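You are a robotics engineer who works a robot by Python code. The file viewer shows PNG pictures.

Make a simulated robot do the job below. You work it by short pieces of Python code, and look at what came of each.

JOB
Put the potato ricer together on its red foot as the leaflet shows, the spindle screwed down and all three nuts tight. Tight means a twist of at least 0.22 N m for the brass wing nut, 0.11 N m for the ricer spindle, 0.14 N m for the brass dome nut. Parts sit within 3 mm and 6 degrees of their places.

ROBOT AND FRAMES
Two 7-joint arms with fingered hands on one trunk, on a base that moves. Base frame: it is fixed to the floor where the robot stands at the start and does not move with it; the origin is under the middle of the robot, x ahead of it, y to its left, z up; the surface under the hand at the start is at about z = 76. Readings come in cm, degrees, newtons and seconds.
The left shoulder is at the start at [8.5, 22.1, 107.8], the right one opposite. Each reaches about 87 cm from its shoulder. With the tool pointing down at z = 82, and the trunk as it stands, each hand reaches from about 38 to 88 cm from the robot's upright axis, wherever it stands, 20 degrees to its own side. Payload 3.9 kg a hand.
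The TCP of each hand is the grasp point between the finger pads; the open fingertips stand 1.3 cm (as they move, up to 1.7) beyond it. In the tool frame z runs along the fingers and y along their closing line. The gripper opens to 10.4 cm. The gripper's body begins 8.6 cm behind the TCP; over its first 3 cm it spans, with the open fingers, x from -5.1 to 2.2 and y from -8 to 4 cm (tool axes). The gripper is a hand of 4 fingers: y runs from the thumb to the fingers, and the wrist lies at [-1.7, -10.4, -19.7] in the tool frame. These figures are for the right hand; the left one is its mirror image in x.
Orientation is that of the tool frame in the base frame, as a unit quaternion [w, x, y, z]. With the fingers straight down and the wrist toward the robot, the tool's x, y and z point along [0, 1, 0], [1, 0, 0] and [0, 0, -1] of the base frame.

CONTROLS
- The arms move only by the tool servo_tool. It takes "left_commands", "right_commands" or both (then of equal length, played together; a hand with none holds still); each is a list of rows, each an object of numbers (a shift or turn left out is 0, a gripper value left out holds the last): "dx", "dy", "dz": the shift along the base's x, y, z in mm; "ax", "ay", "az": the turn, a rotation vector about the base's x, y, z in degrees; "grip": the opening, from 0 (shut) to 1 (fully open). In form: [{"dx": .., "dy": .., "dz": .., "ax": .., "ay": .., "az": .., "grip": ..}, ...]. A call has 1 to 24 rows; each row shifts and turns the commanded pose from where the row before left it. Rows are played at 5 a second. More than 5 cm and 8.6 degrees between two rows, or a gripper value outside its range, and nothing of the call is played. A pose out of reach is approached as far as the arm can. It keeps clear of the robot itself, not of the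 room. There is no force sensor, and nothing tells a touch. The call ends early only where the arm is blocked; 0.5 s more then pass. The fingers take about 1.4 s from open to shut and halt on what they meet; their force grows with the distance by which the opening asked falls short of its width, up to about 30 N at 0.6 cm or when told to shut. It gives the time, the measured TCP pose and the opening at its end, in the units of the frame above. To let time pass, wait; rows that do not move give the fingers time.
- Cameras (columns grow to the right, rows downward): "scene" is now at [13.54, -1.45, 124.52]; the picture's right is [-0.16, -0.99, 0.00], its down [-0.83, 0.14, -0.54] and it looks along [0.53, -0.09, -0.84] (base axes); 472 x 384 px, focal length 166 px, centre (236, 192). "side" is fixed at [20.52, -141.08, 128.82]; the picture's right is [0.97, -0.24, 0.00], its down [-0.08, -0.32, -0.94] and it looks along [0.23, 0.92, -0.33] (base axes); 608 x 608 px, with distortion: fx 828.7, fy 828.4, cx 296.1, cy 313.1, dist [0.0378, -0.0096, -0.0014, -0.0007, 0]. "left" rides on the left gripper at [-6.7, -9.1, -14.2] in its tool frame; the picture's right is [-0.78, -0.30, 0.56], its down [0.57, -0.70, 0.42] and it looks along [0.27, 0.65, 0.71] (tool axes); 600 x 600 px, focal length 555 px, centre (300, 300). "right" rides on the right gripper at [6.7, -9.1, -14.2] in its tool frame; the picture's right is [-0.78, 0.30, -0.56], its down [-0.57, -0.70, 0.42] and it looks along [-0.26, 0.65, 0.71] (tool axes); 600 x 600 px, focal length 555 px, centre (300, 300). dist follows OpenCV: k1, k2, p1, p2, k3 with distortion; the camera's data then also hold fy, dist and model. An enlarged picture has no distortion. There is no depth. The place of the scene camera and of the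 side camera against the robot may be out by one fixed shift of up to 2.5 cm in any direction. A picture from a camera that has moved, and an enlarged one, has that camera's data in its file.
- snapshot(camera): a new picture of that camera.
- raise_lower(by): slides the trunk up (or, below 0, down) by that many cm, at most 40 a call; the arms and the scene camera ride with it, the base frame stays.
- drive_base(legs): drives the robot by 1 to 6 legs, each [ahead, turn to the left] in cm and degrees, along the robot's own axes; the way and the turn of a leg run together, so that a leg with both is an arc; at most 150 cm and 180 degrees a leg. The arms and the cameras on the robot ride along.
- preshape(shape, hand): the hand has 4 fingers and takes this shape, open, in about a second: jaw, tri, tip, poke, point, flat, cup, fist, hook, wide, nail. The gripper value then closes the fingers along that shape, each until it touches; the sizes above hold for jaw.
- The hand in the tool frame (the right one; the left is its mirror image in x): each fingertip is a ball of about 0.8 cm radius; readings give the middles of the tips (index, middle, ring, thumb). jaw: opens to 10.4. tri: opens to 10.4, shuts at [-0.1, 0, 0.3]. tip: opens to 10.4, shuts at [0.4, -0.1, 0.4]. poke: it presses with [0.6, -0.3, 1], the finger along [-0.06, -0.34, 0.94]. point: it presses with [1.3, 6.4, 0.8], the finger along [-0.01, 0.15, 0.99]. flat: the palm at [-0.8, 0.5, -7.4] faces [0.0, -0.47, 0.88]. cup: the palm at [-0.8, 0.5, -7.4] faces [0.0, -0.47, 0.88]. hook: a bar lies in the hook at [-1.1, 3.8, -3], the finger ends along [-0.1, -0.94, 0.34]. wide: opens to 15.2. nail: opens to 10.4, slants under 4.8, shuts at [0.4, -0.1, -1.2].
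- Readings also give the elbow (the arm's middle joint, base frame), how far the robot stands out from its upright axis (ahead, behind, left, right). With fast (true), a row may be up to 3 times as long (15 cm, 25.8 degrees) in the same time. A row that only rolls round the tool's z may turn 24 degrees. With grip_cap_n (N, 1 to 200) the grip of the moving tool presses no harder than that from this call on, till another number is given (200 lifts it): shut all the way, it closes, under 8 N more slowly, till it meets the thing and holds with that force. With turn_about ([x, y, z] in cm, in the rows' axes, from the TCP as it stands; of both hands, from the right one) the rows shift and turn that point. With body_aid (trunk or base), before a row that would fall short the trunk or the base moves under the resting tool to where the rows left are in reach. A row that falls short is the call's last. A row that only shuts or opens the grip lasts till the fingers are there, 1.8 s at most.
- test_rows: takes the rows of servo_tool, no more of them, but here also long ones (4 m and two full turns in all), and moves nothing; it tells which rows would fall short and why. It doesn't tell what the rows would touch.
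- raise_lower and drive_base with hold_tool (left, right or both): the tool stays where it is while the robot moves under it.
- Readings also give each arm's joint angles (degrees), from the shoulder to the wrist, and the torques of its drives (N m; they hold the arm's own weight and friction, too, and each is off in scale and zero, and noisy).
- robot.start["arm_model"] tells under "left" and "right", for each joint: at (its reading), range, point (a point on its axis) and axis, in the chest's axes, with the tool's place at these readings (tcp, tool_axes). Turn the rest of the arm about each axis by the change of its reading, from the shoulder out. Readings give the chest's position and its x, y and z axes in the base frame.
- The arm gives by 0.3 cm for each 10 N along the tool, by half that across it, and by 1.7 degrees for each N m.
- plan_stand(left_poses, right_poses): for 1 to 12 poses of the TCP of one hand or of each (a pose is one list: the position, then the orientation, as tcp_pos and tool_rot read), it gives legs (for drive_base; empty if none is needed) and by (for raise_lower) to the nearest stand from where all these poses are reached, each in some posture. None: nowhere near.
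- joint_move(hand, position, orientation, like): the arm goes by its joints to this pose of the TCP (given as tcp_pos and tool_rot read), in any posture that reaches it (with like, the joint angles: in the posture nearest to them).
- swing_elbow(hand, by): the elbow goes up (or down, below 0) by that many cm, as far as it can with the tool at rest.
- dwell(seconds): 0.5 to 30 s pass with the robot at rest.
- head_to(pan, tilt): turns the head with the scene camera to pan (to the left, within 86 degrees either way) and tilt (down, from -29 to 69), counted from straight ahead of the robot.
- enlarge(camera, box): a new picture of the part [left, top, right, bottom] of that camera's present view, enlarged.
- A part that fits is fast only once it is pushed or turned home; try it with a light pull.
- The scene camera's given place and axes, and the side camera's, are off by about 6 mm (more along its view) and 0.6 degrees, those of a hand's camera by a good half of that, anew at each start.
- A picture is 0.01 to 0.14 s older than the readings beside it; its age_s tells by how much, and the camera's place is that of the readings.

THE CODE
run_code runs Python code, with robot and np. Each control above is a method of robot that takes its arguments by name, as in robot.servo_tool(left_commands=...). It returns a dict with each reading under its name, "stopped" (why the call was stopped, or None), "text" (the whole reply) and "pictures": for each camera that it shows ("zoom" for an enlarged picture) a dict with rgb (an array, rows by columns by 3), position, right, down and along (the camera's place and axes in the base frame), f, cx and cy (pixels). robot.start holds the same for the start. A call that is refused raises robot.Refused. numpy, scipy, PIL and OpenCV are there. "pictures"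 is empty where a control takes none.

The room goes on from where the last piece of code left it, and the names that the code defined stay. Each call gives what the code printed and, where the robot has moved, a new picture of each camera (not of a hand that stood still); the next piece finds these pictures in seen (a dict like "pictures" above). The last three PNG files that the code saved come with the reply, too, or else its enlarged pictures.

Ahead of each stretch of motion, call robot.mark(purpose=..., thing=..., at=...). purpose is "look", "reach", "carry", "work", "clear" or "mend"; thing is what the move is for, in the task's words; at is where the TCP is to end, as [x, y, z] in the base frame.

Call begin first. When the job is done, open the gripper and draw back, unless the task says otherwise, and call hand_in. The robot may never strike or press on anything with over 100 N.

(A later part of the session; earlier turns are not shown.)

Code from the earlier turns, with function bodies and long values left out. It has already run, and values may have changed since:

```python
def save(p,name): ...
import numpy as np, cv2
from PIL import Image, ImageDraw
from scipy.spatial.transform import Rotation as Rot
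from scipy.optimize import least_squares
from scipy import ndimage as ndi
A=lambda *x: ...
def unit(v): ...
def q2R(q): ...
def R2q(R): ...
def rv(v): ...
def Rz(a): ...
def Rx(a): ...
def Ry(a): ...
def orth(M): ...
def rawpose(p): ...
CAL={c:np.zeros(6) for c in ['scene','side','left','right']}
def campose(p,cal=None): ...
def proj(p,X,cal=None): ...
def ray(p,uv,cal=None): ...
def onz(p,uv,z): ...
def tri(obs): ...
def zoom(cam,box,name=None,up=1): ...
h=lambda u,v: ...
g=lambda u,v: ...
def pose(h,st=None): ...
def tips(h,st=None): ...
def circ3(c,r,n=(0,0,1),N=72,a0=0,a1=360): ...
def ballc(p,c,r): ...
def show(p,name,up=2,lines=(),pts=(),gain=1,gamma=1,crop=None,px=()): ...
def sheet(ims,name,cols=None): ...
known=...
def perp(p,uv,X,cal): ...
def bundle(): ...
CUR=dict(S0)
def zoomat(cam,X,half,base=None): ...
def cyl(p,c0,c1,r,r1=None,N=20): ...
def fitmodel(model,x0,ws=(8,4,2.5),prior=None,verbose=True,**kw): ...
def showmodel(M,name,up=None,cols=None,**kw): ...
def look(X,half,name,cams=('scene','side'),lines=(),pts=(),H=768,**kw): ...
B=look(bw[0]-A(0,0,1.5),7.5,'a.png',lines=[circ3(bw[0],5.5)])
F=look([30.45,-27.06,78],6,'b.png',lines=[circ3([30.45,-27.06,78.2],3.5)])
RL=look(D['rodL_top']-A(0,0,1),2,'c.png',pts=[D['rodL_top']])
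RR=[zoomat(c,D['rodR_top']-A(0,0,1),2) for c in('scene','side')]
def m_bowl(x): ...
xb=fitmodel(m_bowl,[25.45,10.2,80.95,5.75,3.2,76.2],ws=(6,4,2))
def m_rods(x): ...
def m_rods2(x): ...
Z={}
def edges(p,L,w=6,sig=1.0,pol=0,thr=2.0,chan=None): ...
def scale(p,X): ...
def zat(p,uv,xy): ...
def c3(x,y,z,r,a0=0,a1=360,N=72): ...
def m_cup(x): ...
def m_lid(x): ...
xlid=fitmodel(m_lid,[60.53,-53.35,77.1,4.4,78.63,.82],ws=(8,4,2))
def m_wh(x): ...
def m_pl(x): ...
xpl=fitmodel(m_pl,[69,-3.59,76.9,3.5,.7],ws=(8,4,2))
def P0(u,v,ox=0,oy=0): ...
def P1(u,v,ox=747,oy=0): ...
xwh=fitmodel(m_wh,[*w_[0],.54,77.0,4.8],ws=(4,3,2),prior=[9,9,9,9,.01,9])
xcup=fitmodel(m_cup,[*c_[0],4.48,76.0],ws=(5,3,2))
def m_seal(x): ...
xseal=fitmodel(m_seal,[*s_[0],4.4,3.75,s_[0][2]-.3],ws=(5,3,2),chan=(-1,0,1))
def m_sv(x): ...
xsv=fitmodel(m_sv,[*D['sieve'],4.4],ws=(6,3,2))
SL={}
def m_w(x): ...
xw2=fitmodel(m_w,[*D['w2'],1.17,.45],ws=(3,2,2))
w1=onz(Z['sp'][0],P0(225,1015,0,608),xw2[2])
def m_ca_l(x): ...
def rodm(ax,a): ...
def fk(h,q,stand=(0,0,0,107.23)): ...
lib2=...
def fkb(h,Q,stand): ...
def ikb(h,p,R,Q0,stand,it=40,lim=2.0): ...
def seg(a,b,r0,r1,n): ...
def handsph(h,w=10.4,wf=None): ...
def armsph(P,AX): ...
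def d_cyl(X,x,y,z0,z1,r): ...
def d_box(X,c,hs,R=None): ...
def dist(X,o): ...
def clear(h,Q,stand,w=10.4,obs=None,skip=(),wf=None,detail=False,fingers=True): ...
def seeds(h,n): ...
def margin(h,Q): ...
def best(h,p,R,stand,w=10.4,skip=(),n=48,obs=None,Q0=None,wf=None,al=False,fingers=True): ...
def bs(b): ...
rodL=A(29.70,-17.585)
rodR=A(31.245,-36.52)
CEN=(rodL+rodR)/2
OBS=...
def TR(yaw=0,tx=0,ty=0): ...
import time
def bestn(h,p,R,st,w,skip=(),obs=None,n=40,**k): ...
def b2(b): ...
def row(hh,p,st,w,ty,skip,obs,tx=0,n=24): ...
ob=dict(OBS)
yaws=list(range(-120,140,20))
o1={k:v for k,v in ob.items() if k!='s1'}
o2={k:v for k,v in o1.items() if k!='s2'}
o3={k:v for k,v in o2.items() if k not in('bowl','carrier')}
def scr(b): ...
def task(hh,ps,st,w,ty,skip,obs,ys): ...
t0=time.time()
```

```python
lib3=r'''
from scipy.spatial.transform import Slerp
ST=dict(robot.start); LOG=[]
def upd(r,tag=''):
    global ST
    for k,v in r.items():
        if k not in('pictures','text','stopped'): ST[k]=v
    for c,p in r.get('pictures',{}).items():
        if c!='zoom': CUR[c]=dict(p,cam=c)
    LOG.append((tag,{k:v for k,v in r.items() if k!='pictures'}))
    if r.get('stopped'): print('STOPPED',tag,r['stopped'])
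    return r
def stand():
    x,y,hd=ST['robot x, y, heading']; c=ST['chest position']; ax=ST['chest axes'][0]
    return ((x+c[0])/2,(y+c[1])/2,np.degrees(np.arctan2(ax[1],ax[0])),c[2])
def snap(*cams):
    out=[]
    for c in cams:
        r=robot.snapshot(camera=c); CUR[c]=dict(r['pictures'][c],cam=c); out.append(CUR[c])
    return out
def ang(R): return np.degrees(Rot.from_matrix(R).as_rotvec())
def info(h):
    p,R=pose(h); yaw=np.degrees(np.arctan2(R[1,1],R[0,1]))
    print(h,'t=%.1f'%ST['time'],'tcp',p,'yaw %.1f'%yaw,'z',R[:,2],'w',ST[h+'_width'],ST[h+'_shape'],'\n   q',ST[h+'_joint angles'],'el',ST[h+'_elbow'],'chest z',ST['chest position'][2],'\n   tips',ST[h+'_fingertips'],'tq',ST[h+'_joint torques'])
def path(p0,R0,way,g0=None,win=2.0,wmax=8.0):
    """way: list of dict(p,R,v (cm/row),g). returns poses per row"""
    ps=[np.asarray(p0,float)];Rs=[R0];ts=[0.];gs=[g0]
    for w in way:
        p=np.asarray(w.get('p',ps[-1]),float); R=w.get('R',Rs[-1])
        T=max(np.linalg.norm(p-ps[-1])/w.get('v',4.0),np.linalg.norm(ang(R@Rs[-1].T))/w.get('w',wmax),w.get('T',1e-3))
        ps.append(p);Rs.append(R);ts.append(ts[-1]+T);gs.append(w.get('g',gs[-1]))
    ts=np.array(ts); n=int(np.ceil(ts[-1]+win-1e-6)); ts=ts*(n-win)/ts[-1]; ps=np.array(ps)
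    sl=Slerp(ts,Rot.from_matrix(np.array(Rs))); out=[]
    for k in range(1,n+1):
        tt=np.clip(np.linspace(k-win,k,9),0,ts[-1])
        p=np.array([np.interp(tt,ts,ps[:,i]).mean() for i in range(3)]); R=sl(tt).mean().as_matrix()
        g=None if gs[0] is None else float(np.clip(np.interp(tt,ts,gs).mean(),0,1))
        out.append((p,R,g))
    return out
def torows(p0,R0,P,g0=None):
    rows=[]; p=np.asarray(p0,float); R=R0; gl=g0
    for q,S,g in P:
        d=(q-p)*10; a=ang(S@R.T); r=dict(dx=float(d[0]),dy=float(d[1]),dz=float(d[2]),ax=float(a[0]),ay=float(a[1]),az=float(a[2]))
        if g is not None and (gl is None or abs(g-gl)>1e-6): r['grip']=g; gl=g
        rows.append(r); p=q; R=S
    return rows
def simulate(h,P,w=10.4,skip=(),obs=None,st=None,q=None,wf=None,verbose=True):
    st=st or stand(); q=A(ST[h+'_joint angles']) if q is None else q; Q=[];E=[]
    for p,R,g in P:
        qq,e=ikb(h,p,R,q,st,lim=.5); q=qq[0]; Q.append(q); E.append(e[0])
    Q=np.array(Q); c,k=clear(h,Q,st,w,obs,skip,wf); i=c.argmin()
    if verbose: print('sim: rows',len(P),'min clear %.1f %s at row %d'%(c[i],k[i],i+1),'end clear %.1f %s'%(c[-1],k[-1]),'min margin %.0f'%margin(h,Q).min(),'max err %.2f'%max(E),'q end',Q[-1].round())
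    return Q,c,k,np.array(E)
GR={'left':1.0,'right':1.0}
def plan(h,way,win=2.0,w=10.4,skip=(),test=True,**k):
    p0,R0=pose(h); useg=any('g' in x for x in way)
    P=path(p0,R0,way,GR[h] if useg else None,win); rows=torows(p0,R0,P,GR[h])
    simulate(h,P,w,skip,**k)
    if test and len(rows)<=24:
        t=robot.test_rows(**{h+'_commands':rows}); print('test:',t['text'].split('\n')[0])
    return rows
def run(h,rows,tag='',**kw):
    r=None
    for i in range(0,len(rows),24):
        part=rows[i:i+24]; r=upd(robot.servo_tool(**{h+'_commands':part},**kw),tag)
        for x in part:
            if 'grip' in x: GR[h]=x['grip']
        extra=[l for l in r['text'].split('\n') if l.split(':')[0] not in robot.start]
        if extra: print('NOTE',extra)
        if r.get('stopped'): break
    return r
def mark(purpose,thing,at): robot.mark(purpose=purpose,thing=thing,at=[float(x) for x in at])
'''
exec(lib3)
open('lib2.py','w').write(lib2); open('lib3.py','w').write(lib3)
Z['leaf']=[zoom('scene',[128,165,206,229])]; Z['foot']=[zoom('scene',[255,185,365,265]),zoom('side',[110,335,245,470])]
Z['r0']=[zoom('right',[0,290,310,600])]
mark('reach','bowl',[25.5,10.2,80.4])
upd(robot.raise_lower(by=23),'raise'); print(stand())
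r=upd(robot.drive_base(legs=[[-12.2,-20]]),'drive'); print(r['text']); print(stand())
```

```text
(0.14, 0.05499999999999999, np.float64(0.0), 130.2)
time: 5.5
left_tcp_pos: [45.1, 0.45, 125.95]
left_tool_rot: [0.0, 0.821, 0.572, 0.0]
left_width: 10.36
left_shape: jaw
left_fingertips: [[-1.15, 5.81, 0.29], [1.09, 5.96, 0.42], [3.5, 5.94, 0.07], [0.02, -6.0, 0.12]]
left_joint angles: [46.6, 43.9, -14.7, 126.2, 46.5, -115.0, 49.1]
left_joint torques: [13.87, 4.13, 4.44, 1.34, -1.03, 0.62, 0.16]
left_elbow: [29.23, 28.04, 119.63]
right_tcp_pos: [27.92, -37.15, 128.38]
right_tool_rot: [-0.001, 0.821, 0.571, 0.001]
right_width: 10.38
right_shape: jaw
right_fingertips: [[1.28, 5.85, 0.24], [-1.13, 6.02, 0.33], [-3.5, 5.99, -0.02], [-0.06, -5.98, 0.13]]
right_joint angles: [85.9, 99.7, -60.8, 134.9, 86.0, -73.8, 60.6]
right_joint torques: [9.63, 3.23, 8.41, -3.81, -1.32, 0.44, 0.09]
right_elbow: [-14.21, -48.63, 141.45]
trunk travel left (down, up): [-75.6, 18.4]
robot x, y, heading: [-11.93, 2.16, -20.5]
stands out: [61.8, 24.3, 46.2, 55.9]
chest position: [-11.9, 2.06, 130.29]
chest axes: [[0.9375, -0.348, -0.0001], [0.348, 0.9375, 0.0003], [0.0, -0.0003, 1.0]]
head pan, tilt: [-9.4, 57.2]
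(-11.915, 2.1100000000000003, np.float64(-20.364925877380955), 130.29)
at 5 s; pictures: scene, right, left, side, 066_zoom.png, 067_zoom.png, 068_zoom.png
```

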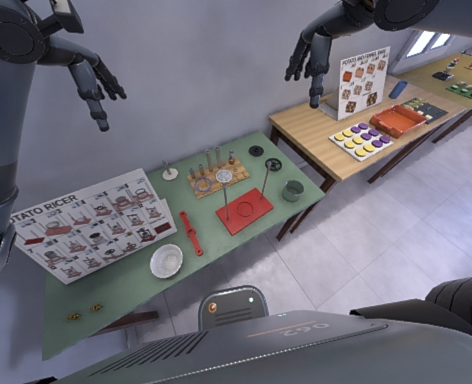

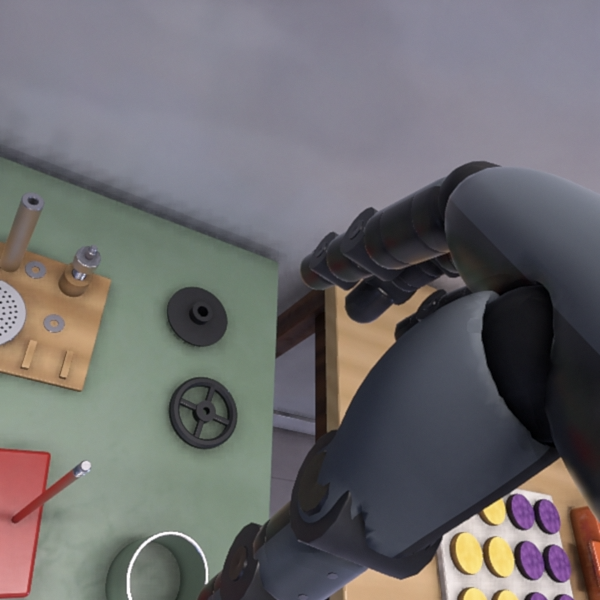

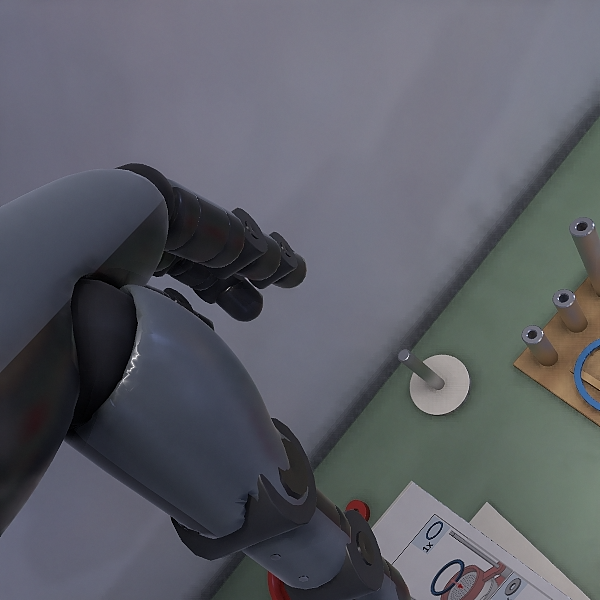

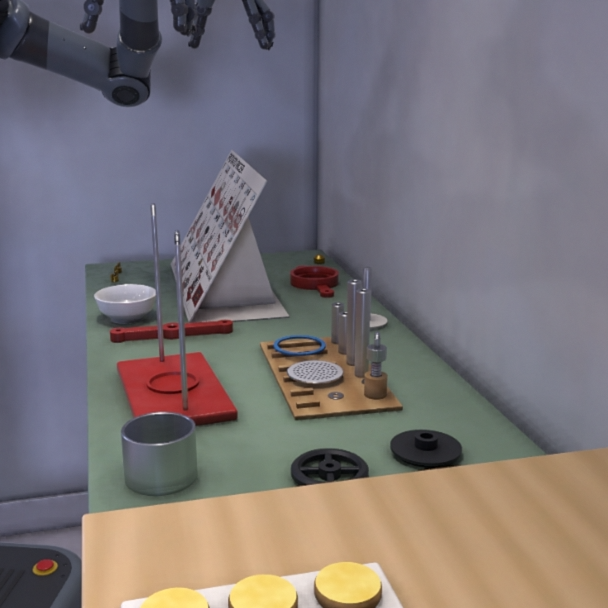

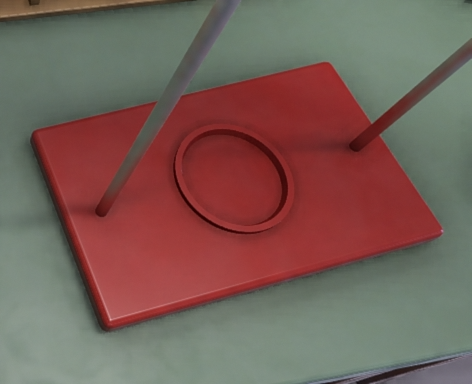

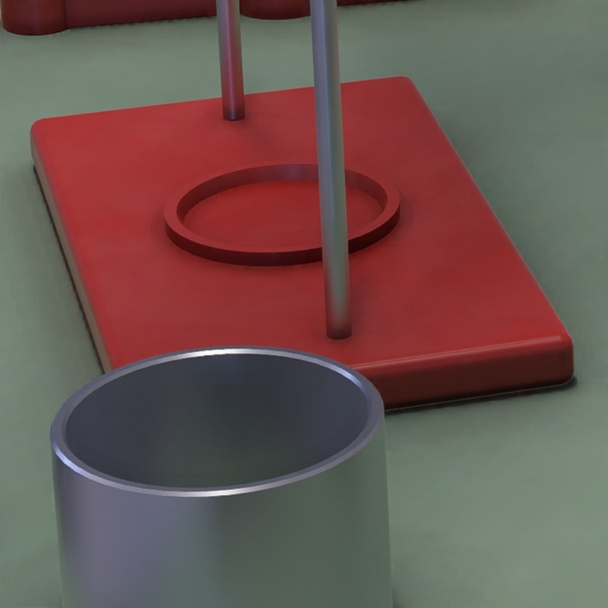

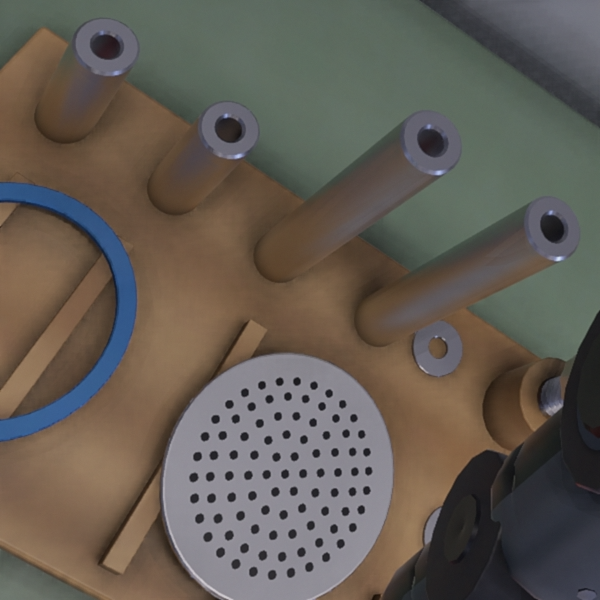

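```python
lib4=r'''
def far(p,X,r,half=90,N=40,flip=False):
    d=np.asarray(X)-campose(p)[0]; a=np.degrees(np.arctan2(d[1],d[0]))+(180 if flip else 0)
    return circ3(X,r,N=N,a0=a-half,a1=a+half)
def fitpt(p,X,curves,ws=(7,4,2),ret=False,**kw):
    X=np.asarray(X,float); c,R=campose(p); d=unit(X-c); u=unit(np.cross(d,[0,0,1.]+0.01*R[:,0])); v=np.cross(d,u)
    mdl=lambda x:[(p,L) for L in curves(p,X+x[0]*u+x[1]*v,x[2])]
    x=fitmodel(mdl,[0,0,0],ws=ws,prior=[5,5,.02],verbose=False,**kw)
    M=mdl(x); rr=[];n=0
    for m in M:
        e,nn,ok=edges(p,m[1],2.,**kw); r=np.abs(((proj(p,m[1])-e)*nn).sum(1)); rr+=list(np.where(ok,r,2))
    q=np.mean(np.array(rr)<.6); Y=X+x[0]*u+x[1]*v
    return (proj(p,Y),q,Y,M) if ret else (proj(p,Y),q)
def cv_sleeve(p,X,e): return [far(p,X-A(0,0,.08),1.09+e,75)]+cyl(p,X-A(0,0,2.5),X-A(0,0,.3),1.09+e,N=14)
def cv_disc(r): return lambda p,X,e:[far(p,X,r+e,95,60)]
def cv_ring(ro,ri): return lambda p,X,e:[far(p,X,ro+e,90,40),far(p,X,ri-e,80,30,True)]
def cv_hole(r): return lambda p,X,e:[circ3(X,r+e,N=40)]
def cv_rod(p,X,e): return cyl(p,X-A(0,0,6),X-A(0,0,2.1),.395+e,N=20)+[far(p,X,.3,70,10)]
'''
exec(lib4)
FE={k:[A(*SL[k][:2],83.77 if k[0]=='s' else 90.78),cv_sleeve] for k in SL}
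FE.update(seal=[A(*xseal[:3]),cv_ring(4.39,3.785)],sieve=[A(*xsv[:3]),cv_disc(4.33)],w2=[A(*xw2[:3]),cv_ring(1.18,.46)],w1=[w1.copy(),cv_ring(1.18,.46)],
 lid=[A(xlid[0],xlid[1],xlid[2]),cv_disc(4.61)],wheel=[A(*xwh[:3]),cv_hole(.54)],pl=[A(*xpl[:3]),cv_disc(3.95)],bowl=[A(*xb[:3]),cv_disc(5.78)],
 rodL=[A(*rodL,103.4),cv_rod],rodR=[A(*rodR,103.4),cv_rod],ring=[A(*CEN,78.25),cv_hole(3.5)],
 b0=[A(23.33,-1.17,77.8),cv_hole(.46)],b2=[A(42.4,-1.34,77.8),cv_hole(.46)],ear=[A(66.55,15.08,77),cv_hole(1.47)],cup=[A(*xcup[:3]),cv_disc(4.42)])
OBSV=[]
def observe(view,p,k,**kw):
    uv,q,Y,M=fitpt(p,FE[k][0],FE[k][1],ret=True,**kw); return dict(view=view,p=p,k=k,uv=uv,q=q,M=M,d=Y-FE[k][0])
def contact(obs,name,sz=200,cols=8):
    ims=[]
    for o in obs:
        p=o['p']; uv=np.vstack([proj(p,m[1]) for m in o['M']]); c=(uv.min(0)+uv.max(0))/2; hw=max(14,(uv.max(0)-uv.min(0)).max()*.65)
        cr=[int(c[0]-hw),int(c[1]-hw),int(c[0]-hw)+int(2*hw),int(c[1]-hw)+int(2*hw)]
        im=show(p,None,sz/(cr[2]-cr[0]),[m[1] for m in o['M']],crop=cr,gamma=.7); ImageDraw.Draw(im).text((2,2),'%s %s %.2f'%(o['view'],o['k'],o['q']),fill='white'); ims.append(im)
    sheet(ims,name,cols)
new=[]
for k,p in dict(s1=Z['ss'][0],s2=Z['ss'][0],l1=Z['ll'][0],l2=Z['ll'][0],seal=Z['se'][0],sieve=Z['sv'][0],w2=Z['sp'][0],w1=Z['sp'][0],lid=Z['lid'][0],wheel=Z['wheel'][0],pl=Z['pl'][0],bowl=B[0],rodL=RL[0],rodR=RR[0],ring=F[0],b0=Z['bar'][0],b2=Z['bar'][0],cup=Z['cup'][0]).items(): new.append(observe('sc0',p,k,ws=(5,3,2)))
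for k in ('s1','l1','l2','seal','sieve','w2','lid','wheel','bowl','rodL','rodR','ring','b0','b2','ear','cup'): new.append(observe('side',zoomat('side',FE[k][0],6.5 if k=='bowl' else 5),k,ws=(6,3,2)))
for k in ('s1','s2','l1','l2','sieve','w1'): new.append(observe('r0',Z['r0'][0],k,ws=(6,3,2)))
new.append(observe('l0',Z['ca'][0],'ear'))
OBSV+=new; contact(new,'a.png')
new=[]
for k in ('l2','w2','w1','lid','wheel','rodR'): new.append(observe('r1',zoomat('right',FE[k][0],6),k,ws=(14,8,4,2)))
for k in ('s1','s2','l1','pl'): new.append(observe('l1',zoomat('left',FE[k][0],6),k,ws=(14,8,4,2)))
for k in ('s1','s2','l1','l2','seal','w2','lid','wheel','pl','bowl','rodL','rodR','ring','b0','b2','cup'): new.append(observe('sc1',zoomat('scene',FE[k][0],6),k,ws=(12,6,3,2)))
contact(new,'b.png'); new1=new
for o in new: print(o['view'],o['k'],o['d'],'%.2f'%o['q'])
```

```text
r1 l2 [0. 0. 0.] 0.00
r1 w2 [0. 0. 0.] 0.00
r1 w1 [0. 0. 0.] 0.00
r1 lid [0. 0. 0.] 0.00
r1 wheel [0. 0. 0.] 0.00
r1 rodR [-0.109  0.354 -0.106] 0.94
l1 s1 [-0.21   0.026 -0.101] 0.63
l1 s2 [-0.121  0.056 -0.071] 0.69
l1 l1 [-0.444  0.411 -0.405] 0.56
l1 pl [0. 0. 0.] 0.00
sc1 s1 [0. 0. 0.] 0.00
sc1 s2 [0. 0. 0.] 0.00
sc1 l1 [0. 0. 0.] 0.00
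sc1 l2 [0. 0. 0.] 0.00
sc1 seal [0. 0. 0.] 0.00
sc1 w2 [0. 0. 0.] 0.00
sc1 lid [0. 0. 0.] 0.00
sc1 wheel [0. 0. 0.] 0.00
sc1 pl [-0.336 -0.171 -0.332] 0.10
sc1 bowl [-0.504 -0.147 -0.223] 1.00
sc1 rodL [0. 0. 0.] 0.00
sc1 rodR [0. 0. 0.] 0.00
sc1 ring [0. 0. 0.] 0.00
sc1 b0 [-0.034 -0.006 -0.011] 0.80
sc1 b2 [-0.385 -0.078 -0.236] 1.00
sc1 cup [0. 0. 0.] 0.00
at 5 s; pictures: a.png, b.png
```

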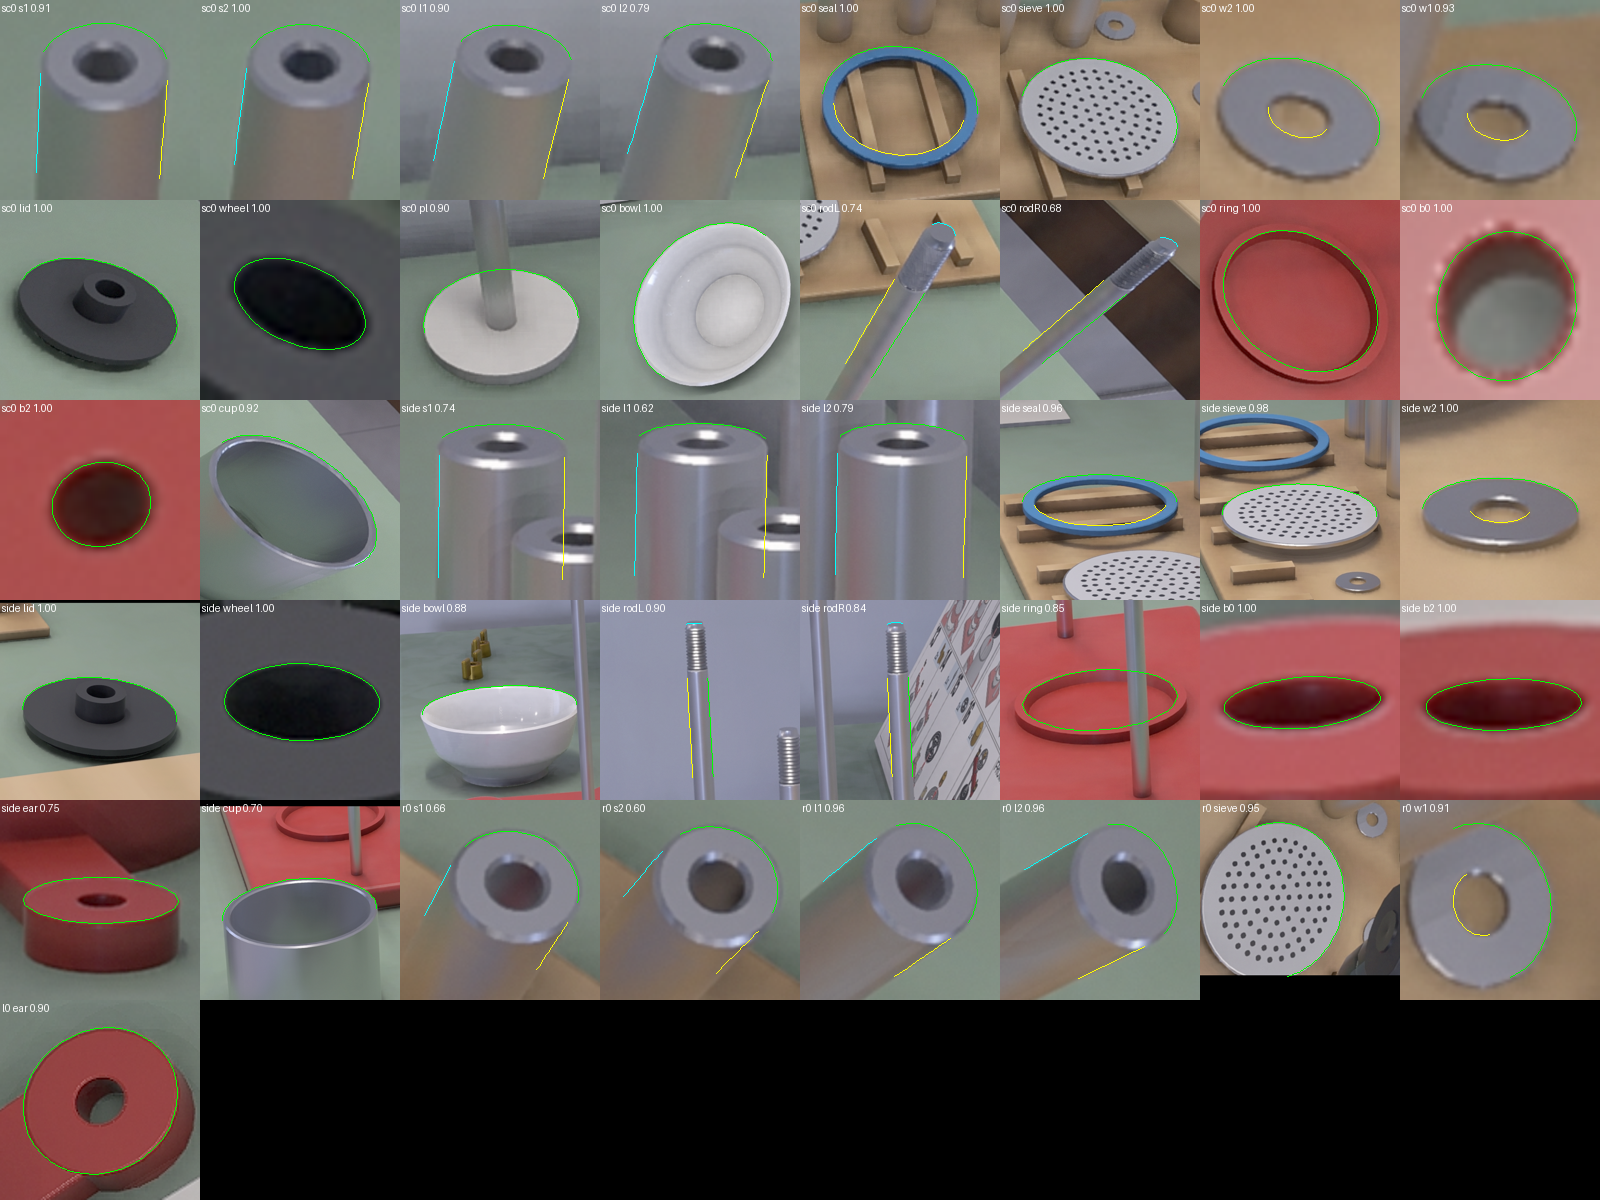

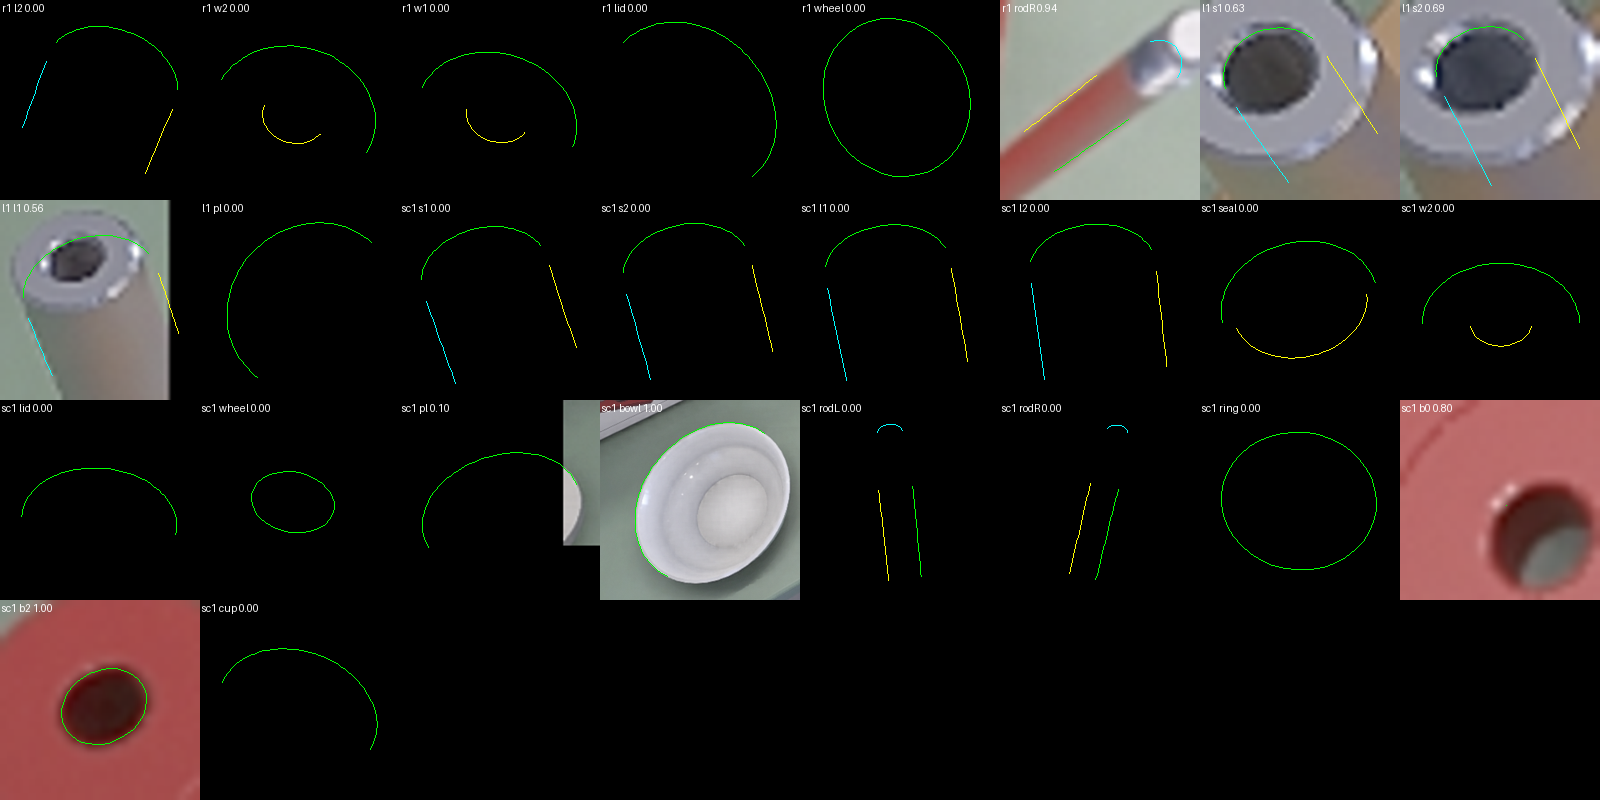

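```python
lib5=r'''
def coarse(p,Ls,S=30,sig=1.5,chan=None):
    a=np.asarray(p['rgb']).astype(np.float32)
    if chan is not None: a=(a@np.asarray(chan,np.float32))[...,None]
    gx=ndi.gaussian_filter(a,(sig,sig,0),order=(0,1,0)); gy=ndi.gaussian_filter(a,(sig,sig,0),order=(1,0,0))
    U=[];N=[]
    for L in Ls:
        uv=proj(p,L); t=np.gradient(uv,axis=0); t/=np.linalg.norm(t,axis=1)[:,None]+1e-9; U.append(uv); N.append(np.stack([t[:,1],-t[:,0]],1))
    U=np.vstack(U);N=np.vstack(N); s=np.arange(-S,S+1); H,W=a.shape[:2]
    sc=np.zeros((len(s),len(s)))
    for (u,v),n in zip(U,N):
        iu=int(np.floor(u))+s; iv=int(np.floor(v))+s; m=((iv>=0)&(iv<H))[:,None]&((iu>=0)&(iu<W))[None]
        ix=np.ix_(np.clip(iv,0,H-1),np.clip(iu,0,W-1))
        gn=np.linalg.norm(gx[ix]*n[0]+gy[ix]*n[1],axis=2); gt=np.linalg.norm(-gx[ix]*n[1]+gy[ix]*n[0],axis=2)
        sc+=m*np.minimum(np.maximum(gn-1.5*gt,0),5)
    j,i=np.unravel_index(sc.argmax(),sc.shape); return A(s[i],s[j])
def shiftX(p,X,duv):
    c,d=ray(p,proj(p,X)+duv); return c+d*np.linalg.norm(X-c)
def observe(view,p,k,S=0,ws=(4,3,2),**kw):
    X=FE[k][0]
    if S: X=shiftX(p,X,coarse(p,FE[k][1](p,X,0),S,chan=kw.get('chan')))
    uv,q,Y,M=fitpt(p,X,FE[k][1],ws=ws,ret=True,**kw); return dict(view=view,p=p,k=k,uv=uv,q=q,M=M,d=Y-FE[k][0])
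'''
exec(lib5)
snap('scene','left','right')
new=[]
for k in ('l2','w2','w1','lid','wheel','rodR'): new.append(observe('r1',zoomat('right',FE[k][0],6),k,S=40))
for k in ('s1','s2','l1','pl'): new.append(observe('l1',zoomat('left',FE[k][0],6),k,S=40))
for k in ('s1','s2','l1','l2','seal','w2','lid','wheel','pl','bowl','rodL','rodR','ring','b0','b2','cup'): new.append(observe('sc1',zoomat('scene',FE[k][0],6),k,S=18))
contact(new,'b.png',160,9); new1=new
for o in new: print(o['view'],o['k'],o['d'],'%.2f'%o['q'])
```

```text
r1 l2 [0.072 0.034 0.052] 0.69
r1 w2 [ 0.234 -0.014  0.115] 0.81
r1 w1 [ 0.185 -0.064  0.112] 1.00
r1 lid [0.324 0.065 0.165] 1.00
r1 wheel [0.395 0.039 0.134] 0.97
r1 rodR [0.265 0.008 0.062] 1.00
l1 s1 [-0.126  0.063 -0.07 ] 0.97
l1 s2 [-0.091  0.104 -0.071] 0.85
l1 l1 [-0.017  0.164 -0.079] 0.97
l1 pl [-0.293 -0.029 -0.158] 0.87
sc1 s1 [-0.394 -0.178 -0.346] 0.78
sc1 s2 [-0.399 -0.195 -0.332] 0.90
sc1 l1 [-0.345 -0.223 -0.289] 0.91
sc1 l2 [-0.353 -0.226 -0.276] 0.94
sc1 seal [-0.428 -0.179 -0.293] 1.00
sc1 w2 [-0.432 -0.18  -0.247] 0.96
sc1 lid [-0.413 -0.183 -0.225] 1.00
sc1 wheel [-0.42  -0.165 -0.154] 1.00
sc1 pl [-0.379 -0.175 -0.371] 0.90
sc1 bowl [-0.506 -0.148 -0.221] 1.00
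sc1 rodL [-0.389 -0.197 -0.2  ] 0.98
sc1 rodR [-0.417 -0.266 -0.096] 0.94
sc1 ring [-0.49  -0.217 -0.139] 1.00
sc1 b0 [-0.429 -0.172 -0.147] 1.00
sc1 b2 [-0.386 -0.078 -0.235] 1.00
sc1 cup [-0.425 -0.085 -0.105] 0.87
at 5 s; pictures: b.png
```

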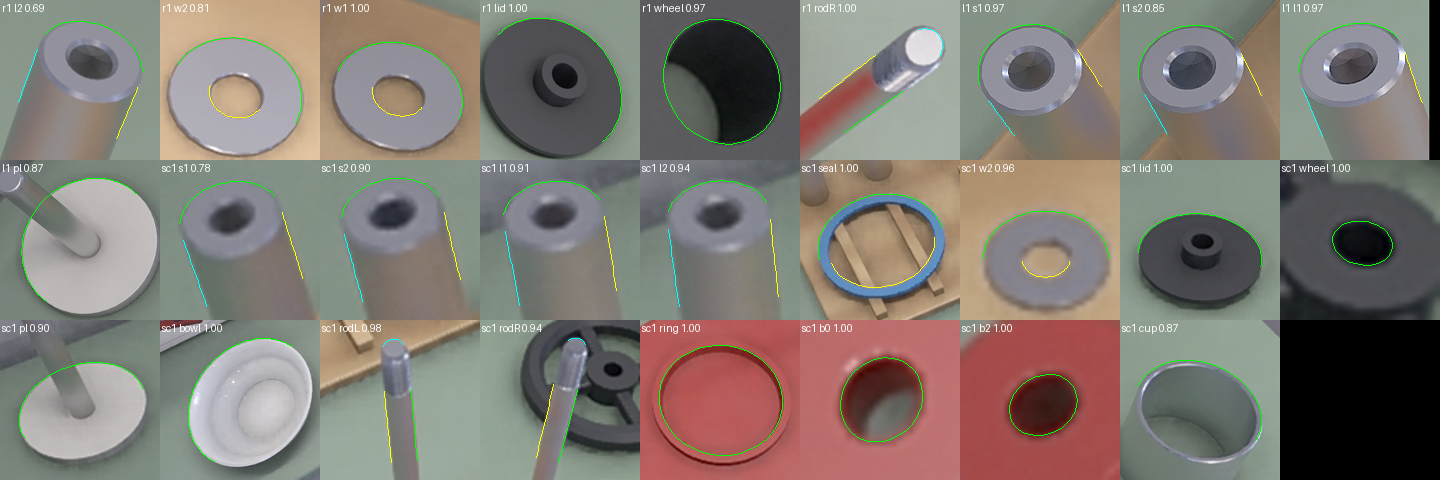

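```python
OBSV+=new1
lib6=r'''
VIEW={}   # per picture-instant correction, keyed by camera and its reported place
def vkey(p): return (p['cam'],)+tuple(np.round(np.asarray(p['position'],float),2))
def campose(p,cal=None):
    cal=cal or CAL
    if '_raw' not in p: p['_raw']=rawpose(p); p['_vk']=vkey(p)
    c,R=p['_raw']; k=cal[p['cam']]; v=cal.get(p['_vk'])
    if v is not None: k=k+v
    c=c+R@k[:3]
    if p['cam'] in('scene','side'): c=c+cal['shift']
    a=np.radians(k[3:6]); n=np.linalg.norm(a)
    return c,(R@rodm(a/n,n) if n>0 else R)
def rayc(o):
    if 'dc' not in o:
        p=o['p']; x=(o['uv'][0]-p['cx'])/p['f']; y=(o['uv'][1]-p['cy'])/p.get('fy',p['f'])
        if p.get('dist') is not None: x,y=cv2.undistortPoints(np.array([[[x,y]]],float),np.eye(3),np.array(p['dist'],float))[0,0]
        o['dc']=A(x,y)
    return o['dc']
def bundle(obs,extra=None,sv=(.06,.09),report=True):
    cams=['scene','side','left','right']; ks=sorted({o['k'] for o in obs if 'X' not in o}); vs=sorted({vkey(o['p']) for o in obs if o['p']['cam']!='side'})
    x0=np.concatenate([CAL[c] for c in cams]+[CAL['shift']]+[CAL.get(v,np.zeros(6)) for v in vs]+[FE[k][0] for k in ks]); n0=27+6*len(vs)
    grp={}
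    for o in obs: rayc(o); grp.setdefault(vkey(o['p']),[]).append(o)
    def un(x):
        cal={c:x[6*i:6*i+6] for i,c in enumerate(cams)}; cal['shift']=x[24:27]
        for i,v in enumerate(vs): cal[v]=x[27+6*i:33+6*i]
        return cal,dict(zip(ks,x[n0:].reshape(-1,3)))
    def res(cal,X):
        r=[]
        for v,os_ in grp.items():
            c,R=campose(os_[0]['p'],cal); Y=(np.array([o['X'] if 'X' in o else X[o['k']] for o in os_])-c)@R
            r.append(Y[:,:2]-np.array([o['dc'] for o in os_])*Y[:,2:])
        return np.vstack(r)
    ol=[o for v in grp.values() for o in v]; sg=np.array([o.get('s',.025) for o in ol])[:,None]
    def f(x):
        cal,X=un(x); e=res(cal,X)/sg; e=e/(1+(e/2)**2)**.25; r=[e.ravel(),cal['shift']/1.3]
        for c in cams:
            fx=c in('scene','side'); r+=[cal[c][:3]/(A(.4,.4,.7) if fx else A(.2,.2,.4)),cal[c][3:]/(.4 if fx else .25)]
        for v in vs: r+=[cal[v][:3]/sv[0],cal[v][3:]/sv[1]]
        r.append((x[n0:]-x0[n0:])/2.)
        if extra: r.append(np.array(extra(X),float))
        return np.concatenate(r)
    s=least_squares(f,x0,max_nfev=25); cal,X=un(s.x); e=res(cal,X)
    cov=np.linalg.inv(s.jac.T@s.jac); sd=dict(zip(ks,np.sqrt(np.diag(cov))[n0:].reshape(-1,3)))
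    if report:
        for c in cams+['shift']: print(c,cal[c])
        for v in vs: print(v[0],np.array(v[1:]),cal[v])
        for k in ks: print(k,X[k],'moved',X[k]-FE[k][0],'sd',sd[k])
        print('rms',np.sqrt((e**2).mean()),'big:',[(o['view'],o['k'],tuple(np.round(ee,2).tolist())) for o,ee in zip(ol,e) if np.abs(ee).max()>2.5*o.get('s',.025)])
    return cal,X
def accept(cal,X):
    CAL.update(cal)
    for k in X: FE[k][0]=X[k].copy()
'''
exec(lib6)
CAL['shift']=np.zeros(3)
TIPS=[dict(view='tip',p=p,uv=A(uv),k='tip',X=X,s=.1) for p,uv,X in known]
def extra(X):
    z=lambda k:X[k][2]
    r=[(z('s1')-z('s2'))/.015,(z('l1')-z('l2'))/.015,(z('rodL')-z('rodR'))/.02,(z('w1')-z('w2'))/.015,(z('b0')-z('b2'))/.015,(z('l1')-z('s1')-7)/.2]
    r+=list(((X['rodL']+X['rodR'])/2-X['ring'])[:2]/.02)
    r+=[(np.linalg.norm(X['rodL']-X['rodR'])-np.linalg.norm(X['b0']-X['b2']))/.02]
    return r
cal,X=bundle(OBSV+TIPS,extra); accept(cal,X)
show(zoomat('left',FE['s2'][0],1),'a.png',1.2,gamma=.6)
```

```text
scene [-0.158 -0.224  0.743  0.491  0.269  0.106]
side [ 0.122  0.043 -0.39   0.308 -0.265  0.022]
left [-0.048 -0.039 -0.432  0.135 -0.127  0.156]
right [ 0.07  -0.077  0.017 -0.007 -0.248 -0.12 ]
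shift [ 0.976 -1.332 -0.866]
left [ 34.4   -2.68 140.23] [-0.005 -0.006 -0.009  0.022 -0.019  0.019]
left [ 44.99  11.61 117.12] [ 0.001  0.002 -0.001 -0.004  0.002  0.001]
right [ 21.93 -27.71 142.55] [ 0.039  0.021 -0.039 -0.045 -0.007 -0.022]
right [ 41.77 -16.2  119.67] [-0.032 -0.028  0.04   0.044 -0.025  0.007]
scene [  0.39  -4.04 147.58] [ 0.019 -0.007  0.009  0.036 -0.004  0.013]
scene [ 13.54  -1.45 124.52] [-0.022  0.002 -0.004 -0.012  0.018 -0.008]
b0 [23.51  -1.229 77.916] moved [ 0.18  -0.059  0.116] sd [0.059 0.069 0.073]
b2 [42.493 -1.294 77.916] moved [0.093 0.046 0.116] sd [0.057 0.051 0.072]
bowl [25.553 10.114 81.248] moved [ 0.055 -0.122  0.187] sd [0.062 0.075 0.08 ]
cup [ 26.654 -51.34   82.866] moved [0.208 0.236 0.098] sd [0.087 0.09  0.07 ]
ear [66.48  15.087 77.1  ] moved [-0.07   0.007  0.1  ] sd [0.093 0.149 0.095]
l1 [ 59.9   -23.662  90.91 ] moved [-0.046  0.076  0.13 ] sd [0.058 0.051 0.05 ]
l2 [ 59.736 -28.665  90.911] moved [-0.065  0.093  0.131] sd [0.059 0.056 0.05 ]
lid [ 60.497 -53.371  77.213] moved [0.027 0.239 0.158] sd [0.082 0.09  0.074]
pl [68.707 -3.632 77.038] moved [-0.305 -0.017  0.301] sd [0.144 0.047 0.143]
ring [ 30.577 -27.026  78.412] moved [0.104 0.027 0.162] sd [0.06  0.062 0.068]
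rodL [ 29.792 -17.57  103.458] moved [0.092 0.015 0.058] sd [0.054 0.06  0.046]
rodR [ 31.379 -36.487 103.473] moved [0.134 0.033 0.073] sd [0.065 0.068 0.045]
s1 [ 60.211 -13.679  83.915] moved [-0.11   0.047  0.145] sd [0.06  0.044 0.059]
s2 [ 60.045 -18.664  83.915] moved [-0.091  0.073  0.145] sd [0.062 0.048 0.061]
seal [ 52.905 -15.997  78.087] moved [-0.04   0.043  0.131] sd [0.057 0.048 0.067]
sieve [ 52.515 -27.676  78.005] moved [-0.015  0.1    0.148] sd [0.06  0.057 0.067]
w1 [ 60.081 -31.595  77.104] moved [0.006 0.059 0.147] sd [0.069 0.064 0.07 ]
w2 [ 53.669 -35.252  77.102] moved [0.016 0.141 0.145] sd [0.065 0.065 0.069]
wheel [ 46.827 -55.89   77.526] moved [0.123 0.234 0.147] sd [0.084 0.091 0.074]
rms 0.03478043075733986 big: [('side', 'rodL', (-0.01, -0.09))]
at 5 s; pictures: a.png
```

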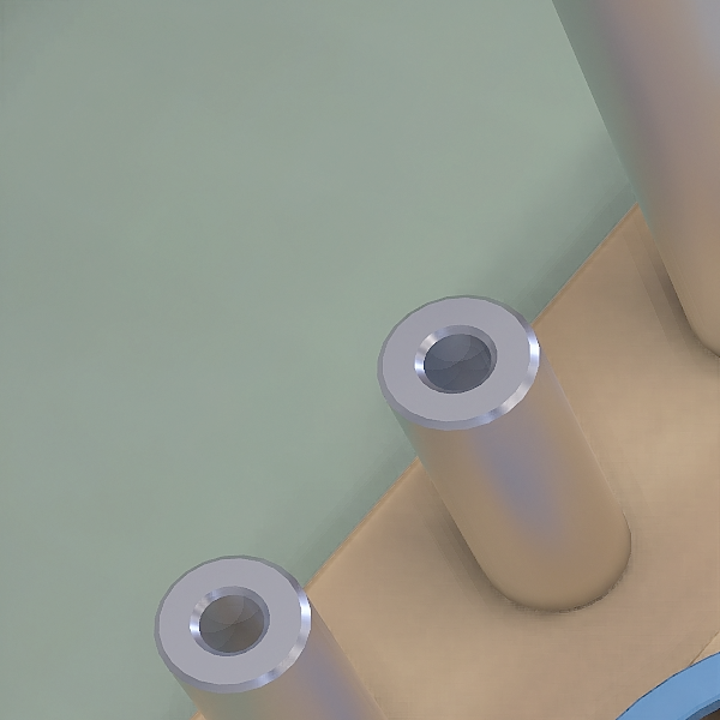

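```python
rodL=FE['rodL'][0][:2].copy(); rodR=FE['rodR'][0][:2].copy(); CEN=(rodL+rodR)/2; PHI=np.degrees(np.arctan2(*(rodL-rodR)[::-1]))-90
OBS['rodL']=('c',*rodL,76,103.5,.4); OBS['rodR']=('c',*rodR,76,103.5,.4)
print(CEN,PHI)
upd(robot.preshape(shape='wide',hand='left')); info('left'); GR['left']=1.0
Rb=TR(-10); pb=A(*FE['bowl'][0][:2],0)-Rb@A(.6,0,0)
rows=plan('left',[dict(p=pb+A(3,-1,104),R=Rb,g=.95),dict(p=pb+A(0,0,86),g=.9,v=3.5)],w=13.5)
```

```text
[ 30.586 -27.029] 4.7962179129490465
left t=6.4 tcp [ 45.15   0.44 125.94] yaw -20.3 z [ 0.  0. -1.] w 14.33 wide 
   q [46.6, 43.9, -14.8, 126.1, 46.5, -115.0, 49.1] el [29.13, 27.67, 119.39] chest z 130.29 
   tips [[-1.49, 8.21, -1.31], [1.12, 8.24, -1.23], [3.73, 7.79, -1.27], [-0.06, -8.15, -1.15]] tq [13.51, 4.97, 4.88, 1.66, -0.97, 0.57, 0.16]
sim: rows 15 min clear -2.7 torso at row 10 end clear -2.1 torso min margin 0 max err 2.08 q end [-52. -17. -25. 131. -26. -50.   4.]
test: left hand would fall short: row 5, 6, 7, 8, 9 (row 5: joint 4, 6 at its end (1 is at the shoulder); short by 3.8 cm and 1.0 degrees; another posture of the arm reaches the last pose; with body_aid the robot looks for a place from which the rows are in reach)
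at 7 s; pictures: scene, left, side
```

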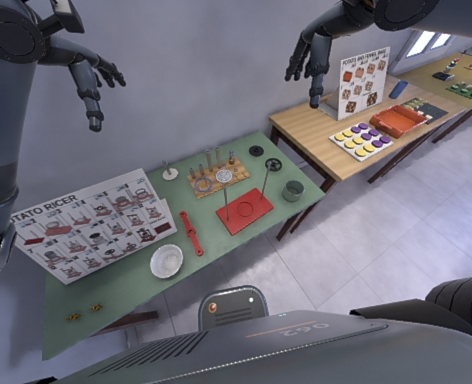

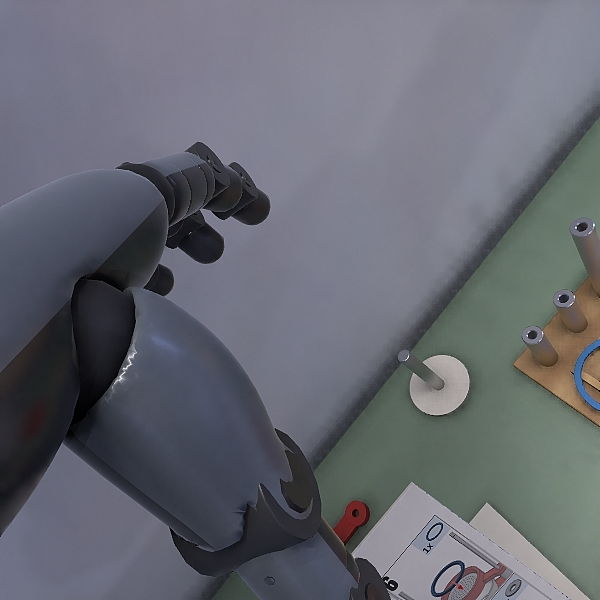

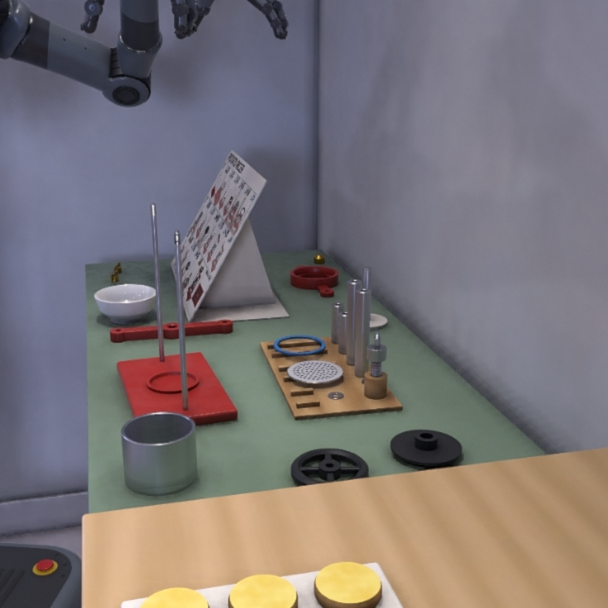

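```python
for wp,yw in ((A(38,-4,107),-25),(A(36,-3,104),-25),(A(40,-5,106),-30)):
    print(wp,yw)
    rows=plan('left',[dict(p=wp,R=TR(yw),g=.97),dict(p=pb+A(1,-1,91),R=Rb,g=.93),dict(p=pb+A(0,0,85),g=.93,v=3)],w=14.3)
r=best('left',pb+A(0,0,80.4),Rb,stand(),13,('table','bowl'),al=True,n=60)
for q,c,k,m in sorted(zip(*r),key=lambda t:t[0][1]):
    if q[5]<0: print(q.round(),'%.1f'%c,k,'%.0f'%m,fk('left',q,stand())[2][3])
```

```text
[ 38.  -4. 107.] -25
sim: rows 16 min clear 3.4 bowl at row 16 end clear 3.4 bowl min margin 0 max err 0.00 q end [-22.  55. -48. 131. -23. -64.  81.]
test: every row is in reach
[ 36.  -3. 104.] -25
sim: rows 16 min clear 3.4 bowl at row 16 end clear 3.4 bowl min margin 1 max err 0.00 q end [-22.  54. -48. 131. -23. -64.  81.]
test: every row is in reach
[ 40.  -5. 106.] -30
sim: rows 16 min clear 3.3 support at row 12 end clear 3.4 bowl min margin 1 max err 0.00 q end [-24.  52. -47. 131. -24. -63.  78.]
test: every row is in reach
[-50. -21. -19. 121. -23. -41.   1.] -1.6 torso 2 [-17.707  14.073 109.711]
[-50. -21. -19. 121. -23. -41.   1.] -1.6 torso 2 [-17.707  14.075 109.711]
[-49. -16. -20. 121. -24. -42.   6.] -1.0 torso 7 [-17.718  16.236 109.134]
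[-48. -12. -21. 121. -25. -42.  12.] -0.6 torso 11 [-17.573  18.265 108.667]
[-46.  -3. -23. 120. -27. -44.  23.] 1.1 torso 20 [-16.749  22.645 107.901]
[-42.  10. -27. 120. -29. -47.  38.] 3.8 leaflet 24 [-14.224  28.987 107.419]
[-42.  11. -27. 120. -29. -47.  38.] 3.8 leaflet 24 [-14.159  29.107 107.418]
[-40.  15. -29. 120. -29. -48.  44.] 3.8 leaflet 24 [-12.908  31.201 107.454]
[-37.  25. -33. 121. -29. -51.  55.] 3.8 leaflet 23 [ -9.74   35.235 107.873]
[-35.  29. -35. 121. -29. -52.  59.] 3.8 leaflet 23 [ -8.152  36.806 108.199]
[-22.  50. -49. 122. -27. -58.  82.] 3.8 leaflet 22 [  1.512  42.569 111.13 ]
[-21.  51. -50. 122. -27. -59.  83.] 3.8 leaflet 22 [  2.011  42.731 111.314]
[-14.  57. -57. 123. -26. -61.  91.] 3.8 leaflet 21 [  5.765  43.6   112.775]
[  62.   61. -138.  125.  -15.  -71.  145.] 3.8 leaflet 9 [ 28.869  33.205 124.761]
[  3.  66. -76. 124. -23. -64. 106.] 3.8 leaflet 20 [ 13.001  43.573 115.95 ]
[  4.  66. -76. 124. -23. -64. 107.] 3.8 leaflet 20 [ 13.241  43.533 116.063]
[ 16.  69. -89. 124. -22. -66. 115.] 3.8 leaflet 20 [ 17.038  42.543 117.913]
[  35.   69. -110.  125.  -20.  -68.  126.] 3.8 leaflet 19 [ 22.301  39.88  120.698]
[ 20.  69. -94. 124. -22. -67. 117.] 3.8 leaflet 20 [ 18.324  42.044 118.568]
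at 7 s; pictures: scene, side
```

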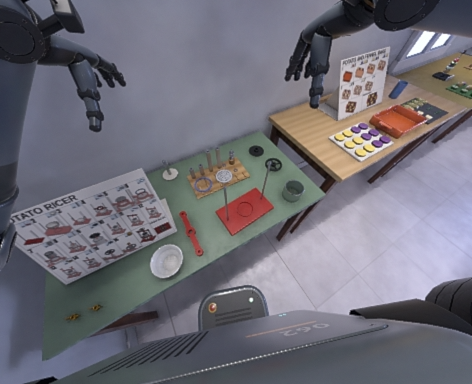

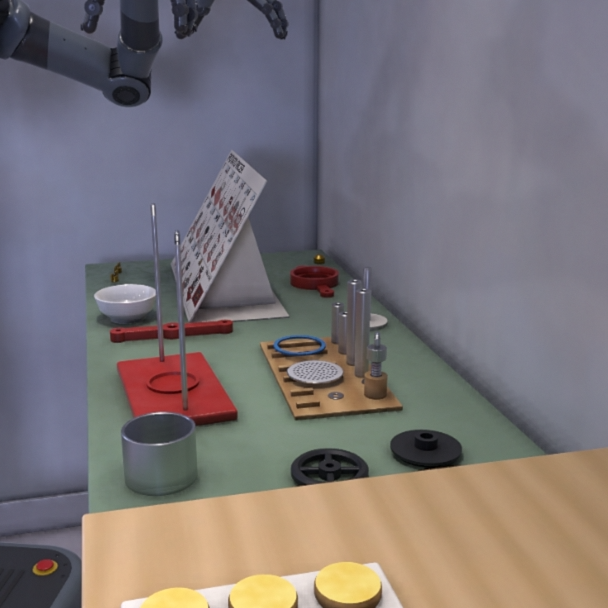

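```python
rows=plan('left',[dict(p=A(36,-3,104),R=TR(-25),g=.97),dict(p=pb+A(1,-1,91),R=Rb,g=.93),dict(p=pb+A(0,0,83.5),g=.93,v=3)],w=13.5)
mark('reach','bowl',pb+A(0,0,80.4))
run('left',rows,'to bowl'); info('left'); print(pb)
snap('scene','left')
T_=tips('left')
ps=look(FE['bowl'][0]+A(0,0,1),9,'a.png',H=608,gamma=.7)
sheet([show(p,None,608/p['rgb'].shape[0],[ballc(p,t,.8) for t in T_]+[circ3(FE['bowl'][0],5.78)],gamma=.7) for p in ps],'a.png')
```

```text
sim: rows 16 min clear 1.9 bowl at row 16 end clear 1.9 bowl min margin 1 max err 0.00 q end [-22.  53. -49. 128. -24. -62.  82.]
test: every row is in reach
NOTE ["left joints allow a turn about the tool's z of: [80.0, -100.0]"]
left t=10.3 tcp [25.66  9.57 83.48] yaw -10.1 z [-0.    -0.003 -1.   ] w 14.12 wide 
   q [-20.1, 55.9, -50.7, 128.8, -24.0, -62.2, 84.3] el [3.63, 43.99, 112.63] chest z 130.25 
   tips [[-1.42, 7.74, -0.98], [1.04, 7.92, -0.86], [3.72, 7.91, -1.2], [0.02, -7.9, -1.04]] tq [1.58, 3.93, 1.73, 6.96, -1.28, 0.18, 0.16]
[25.449  9.523  0.   ]
at 10 s; pictures: scene, left, side, a.png
```

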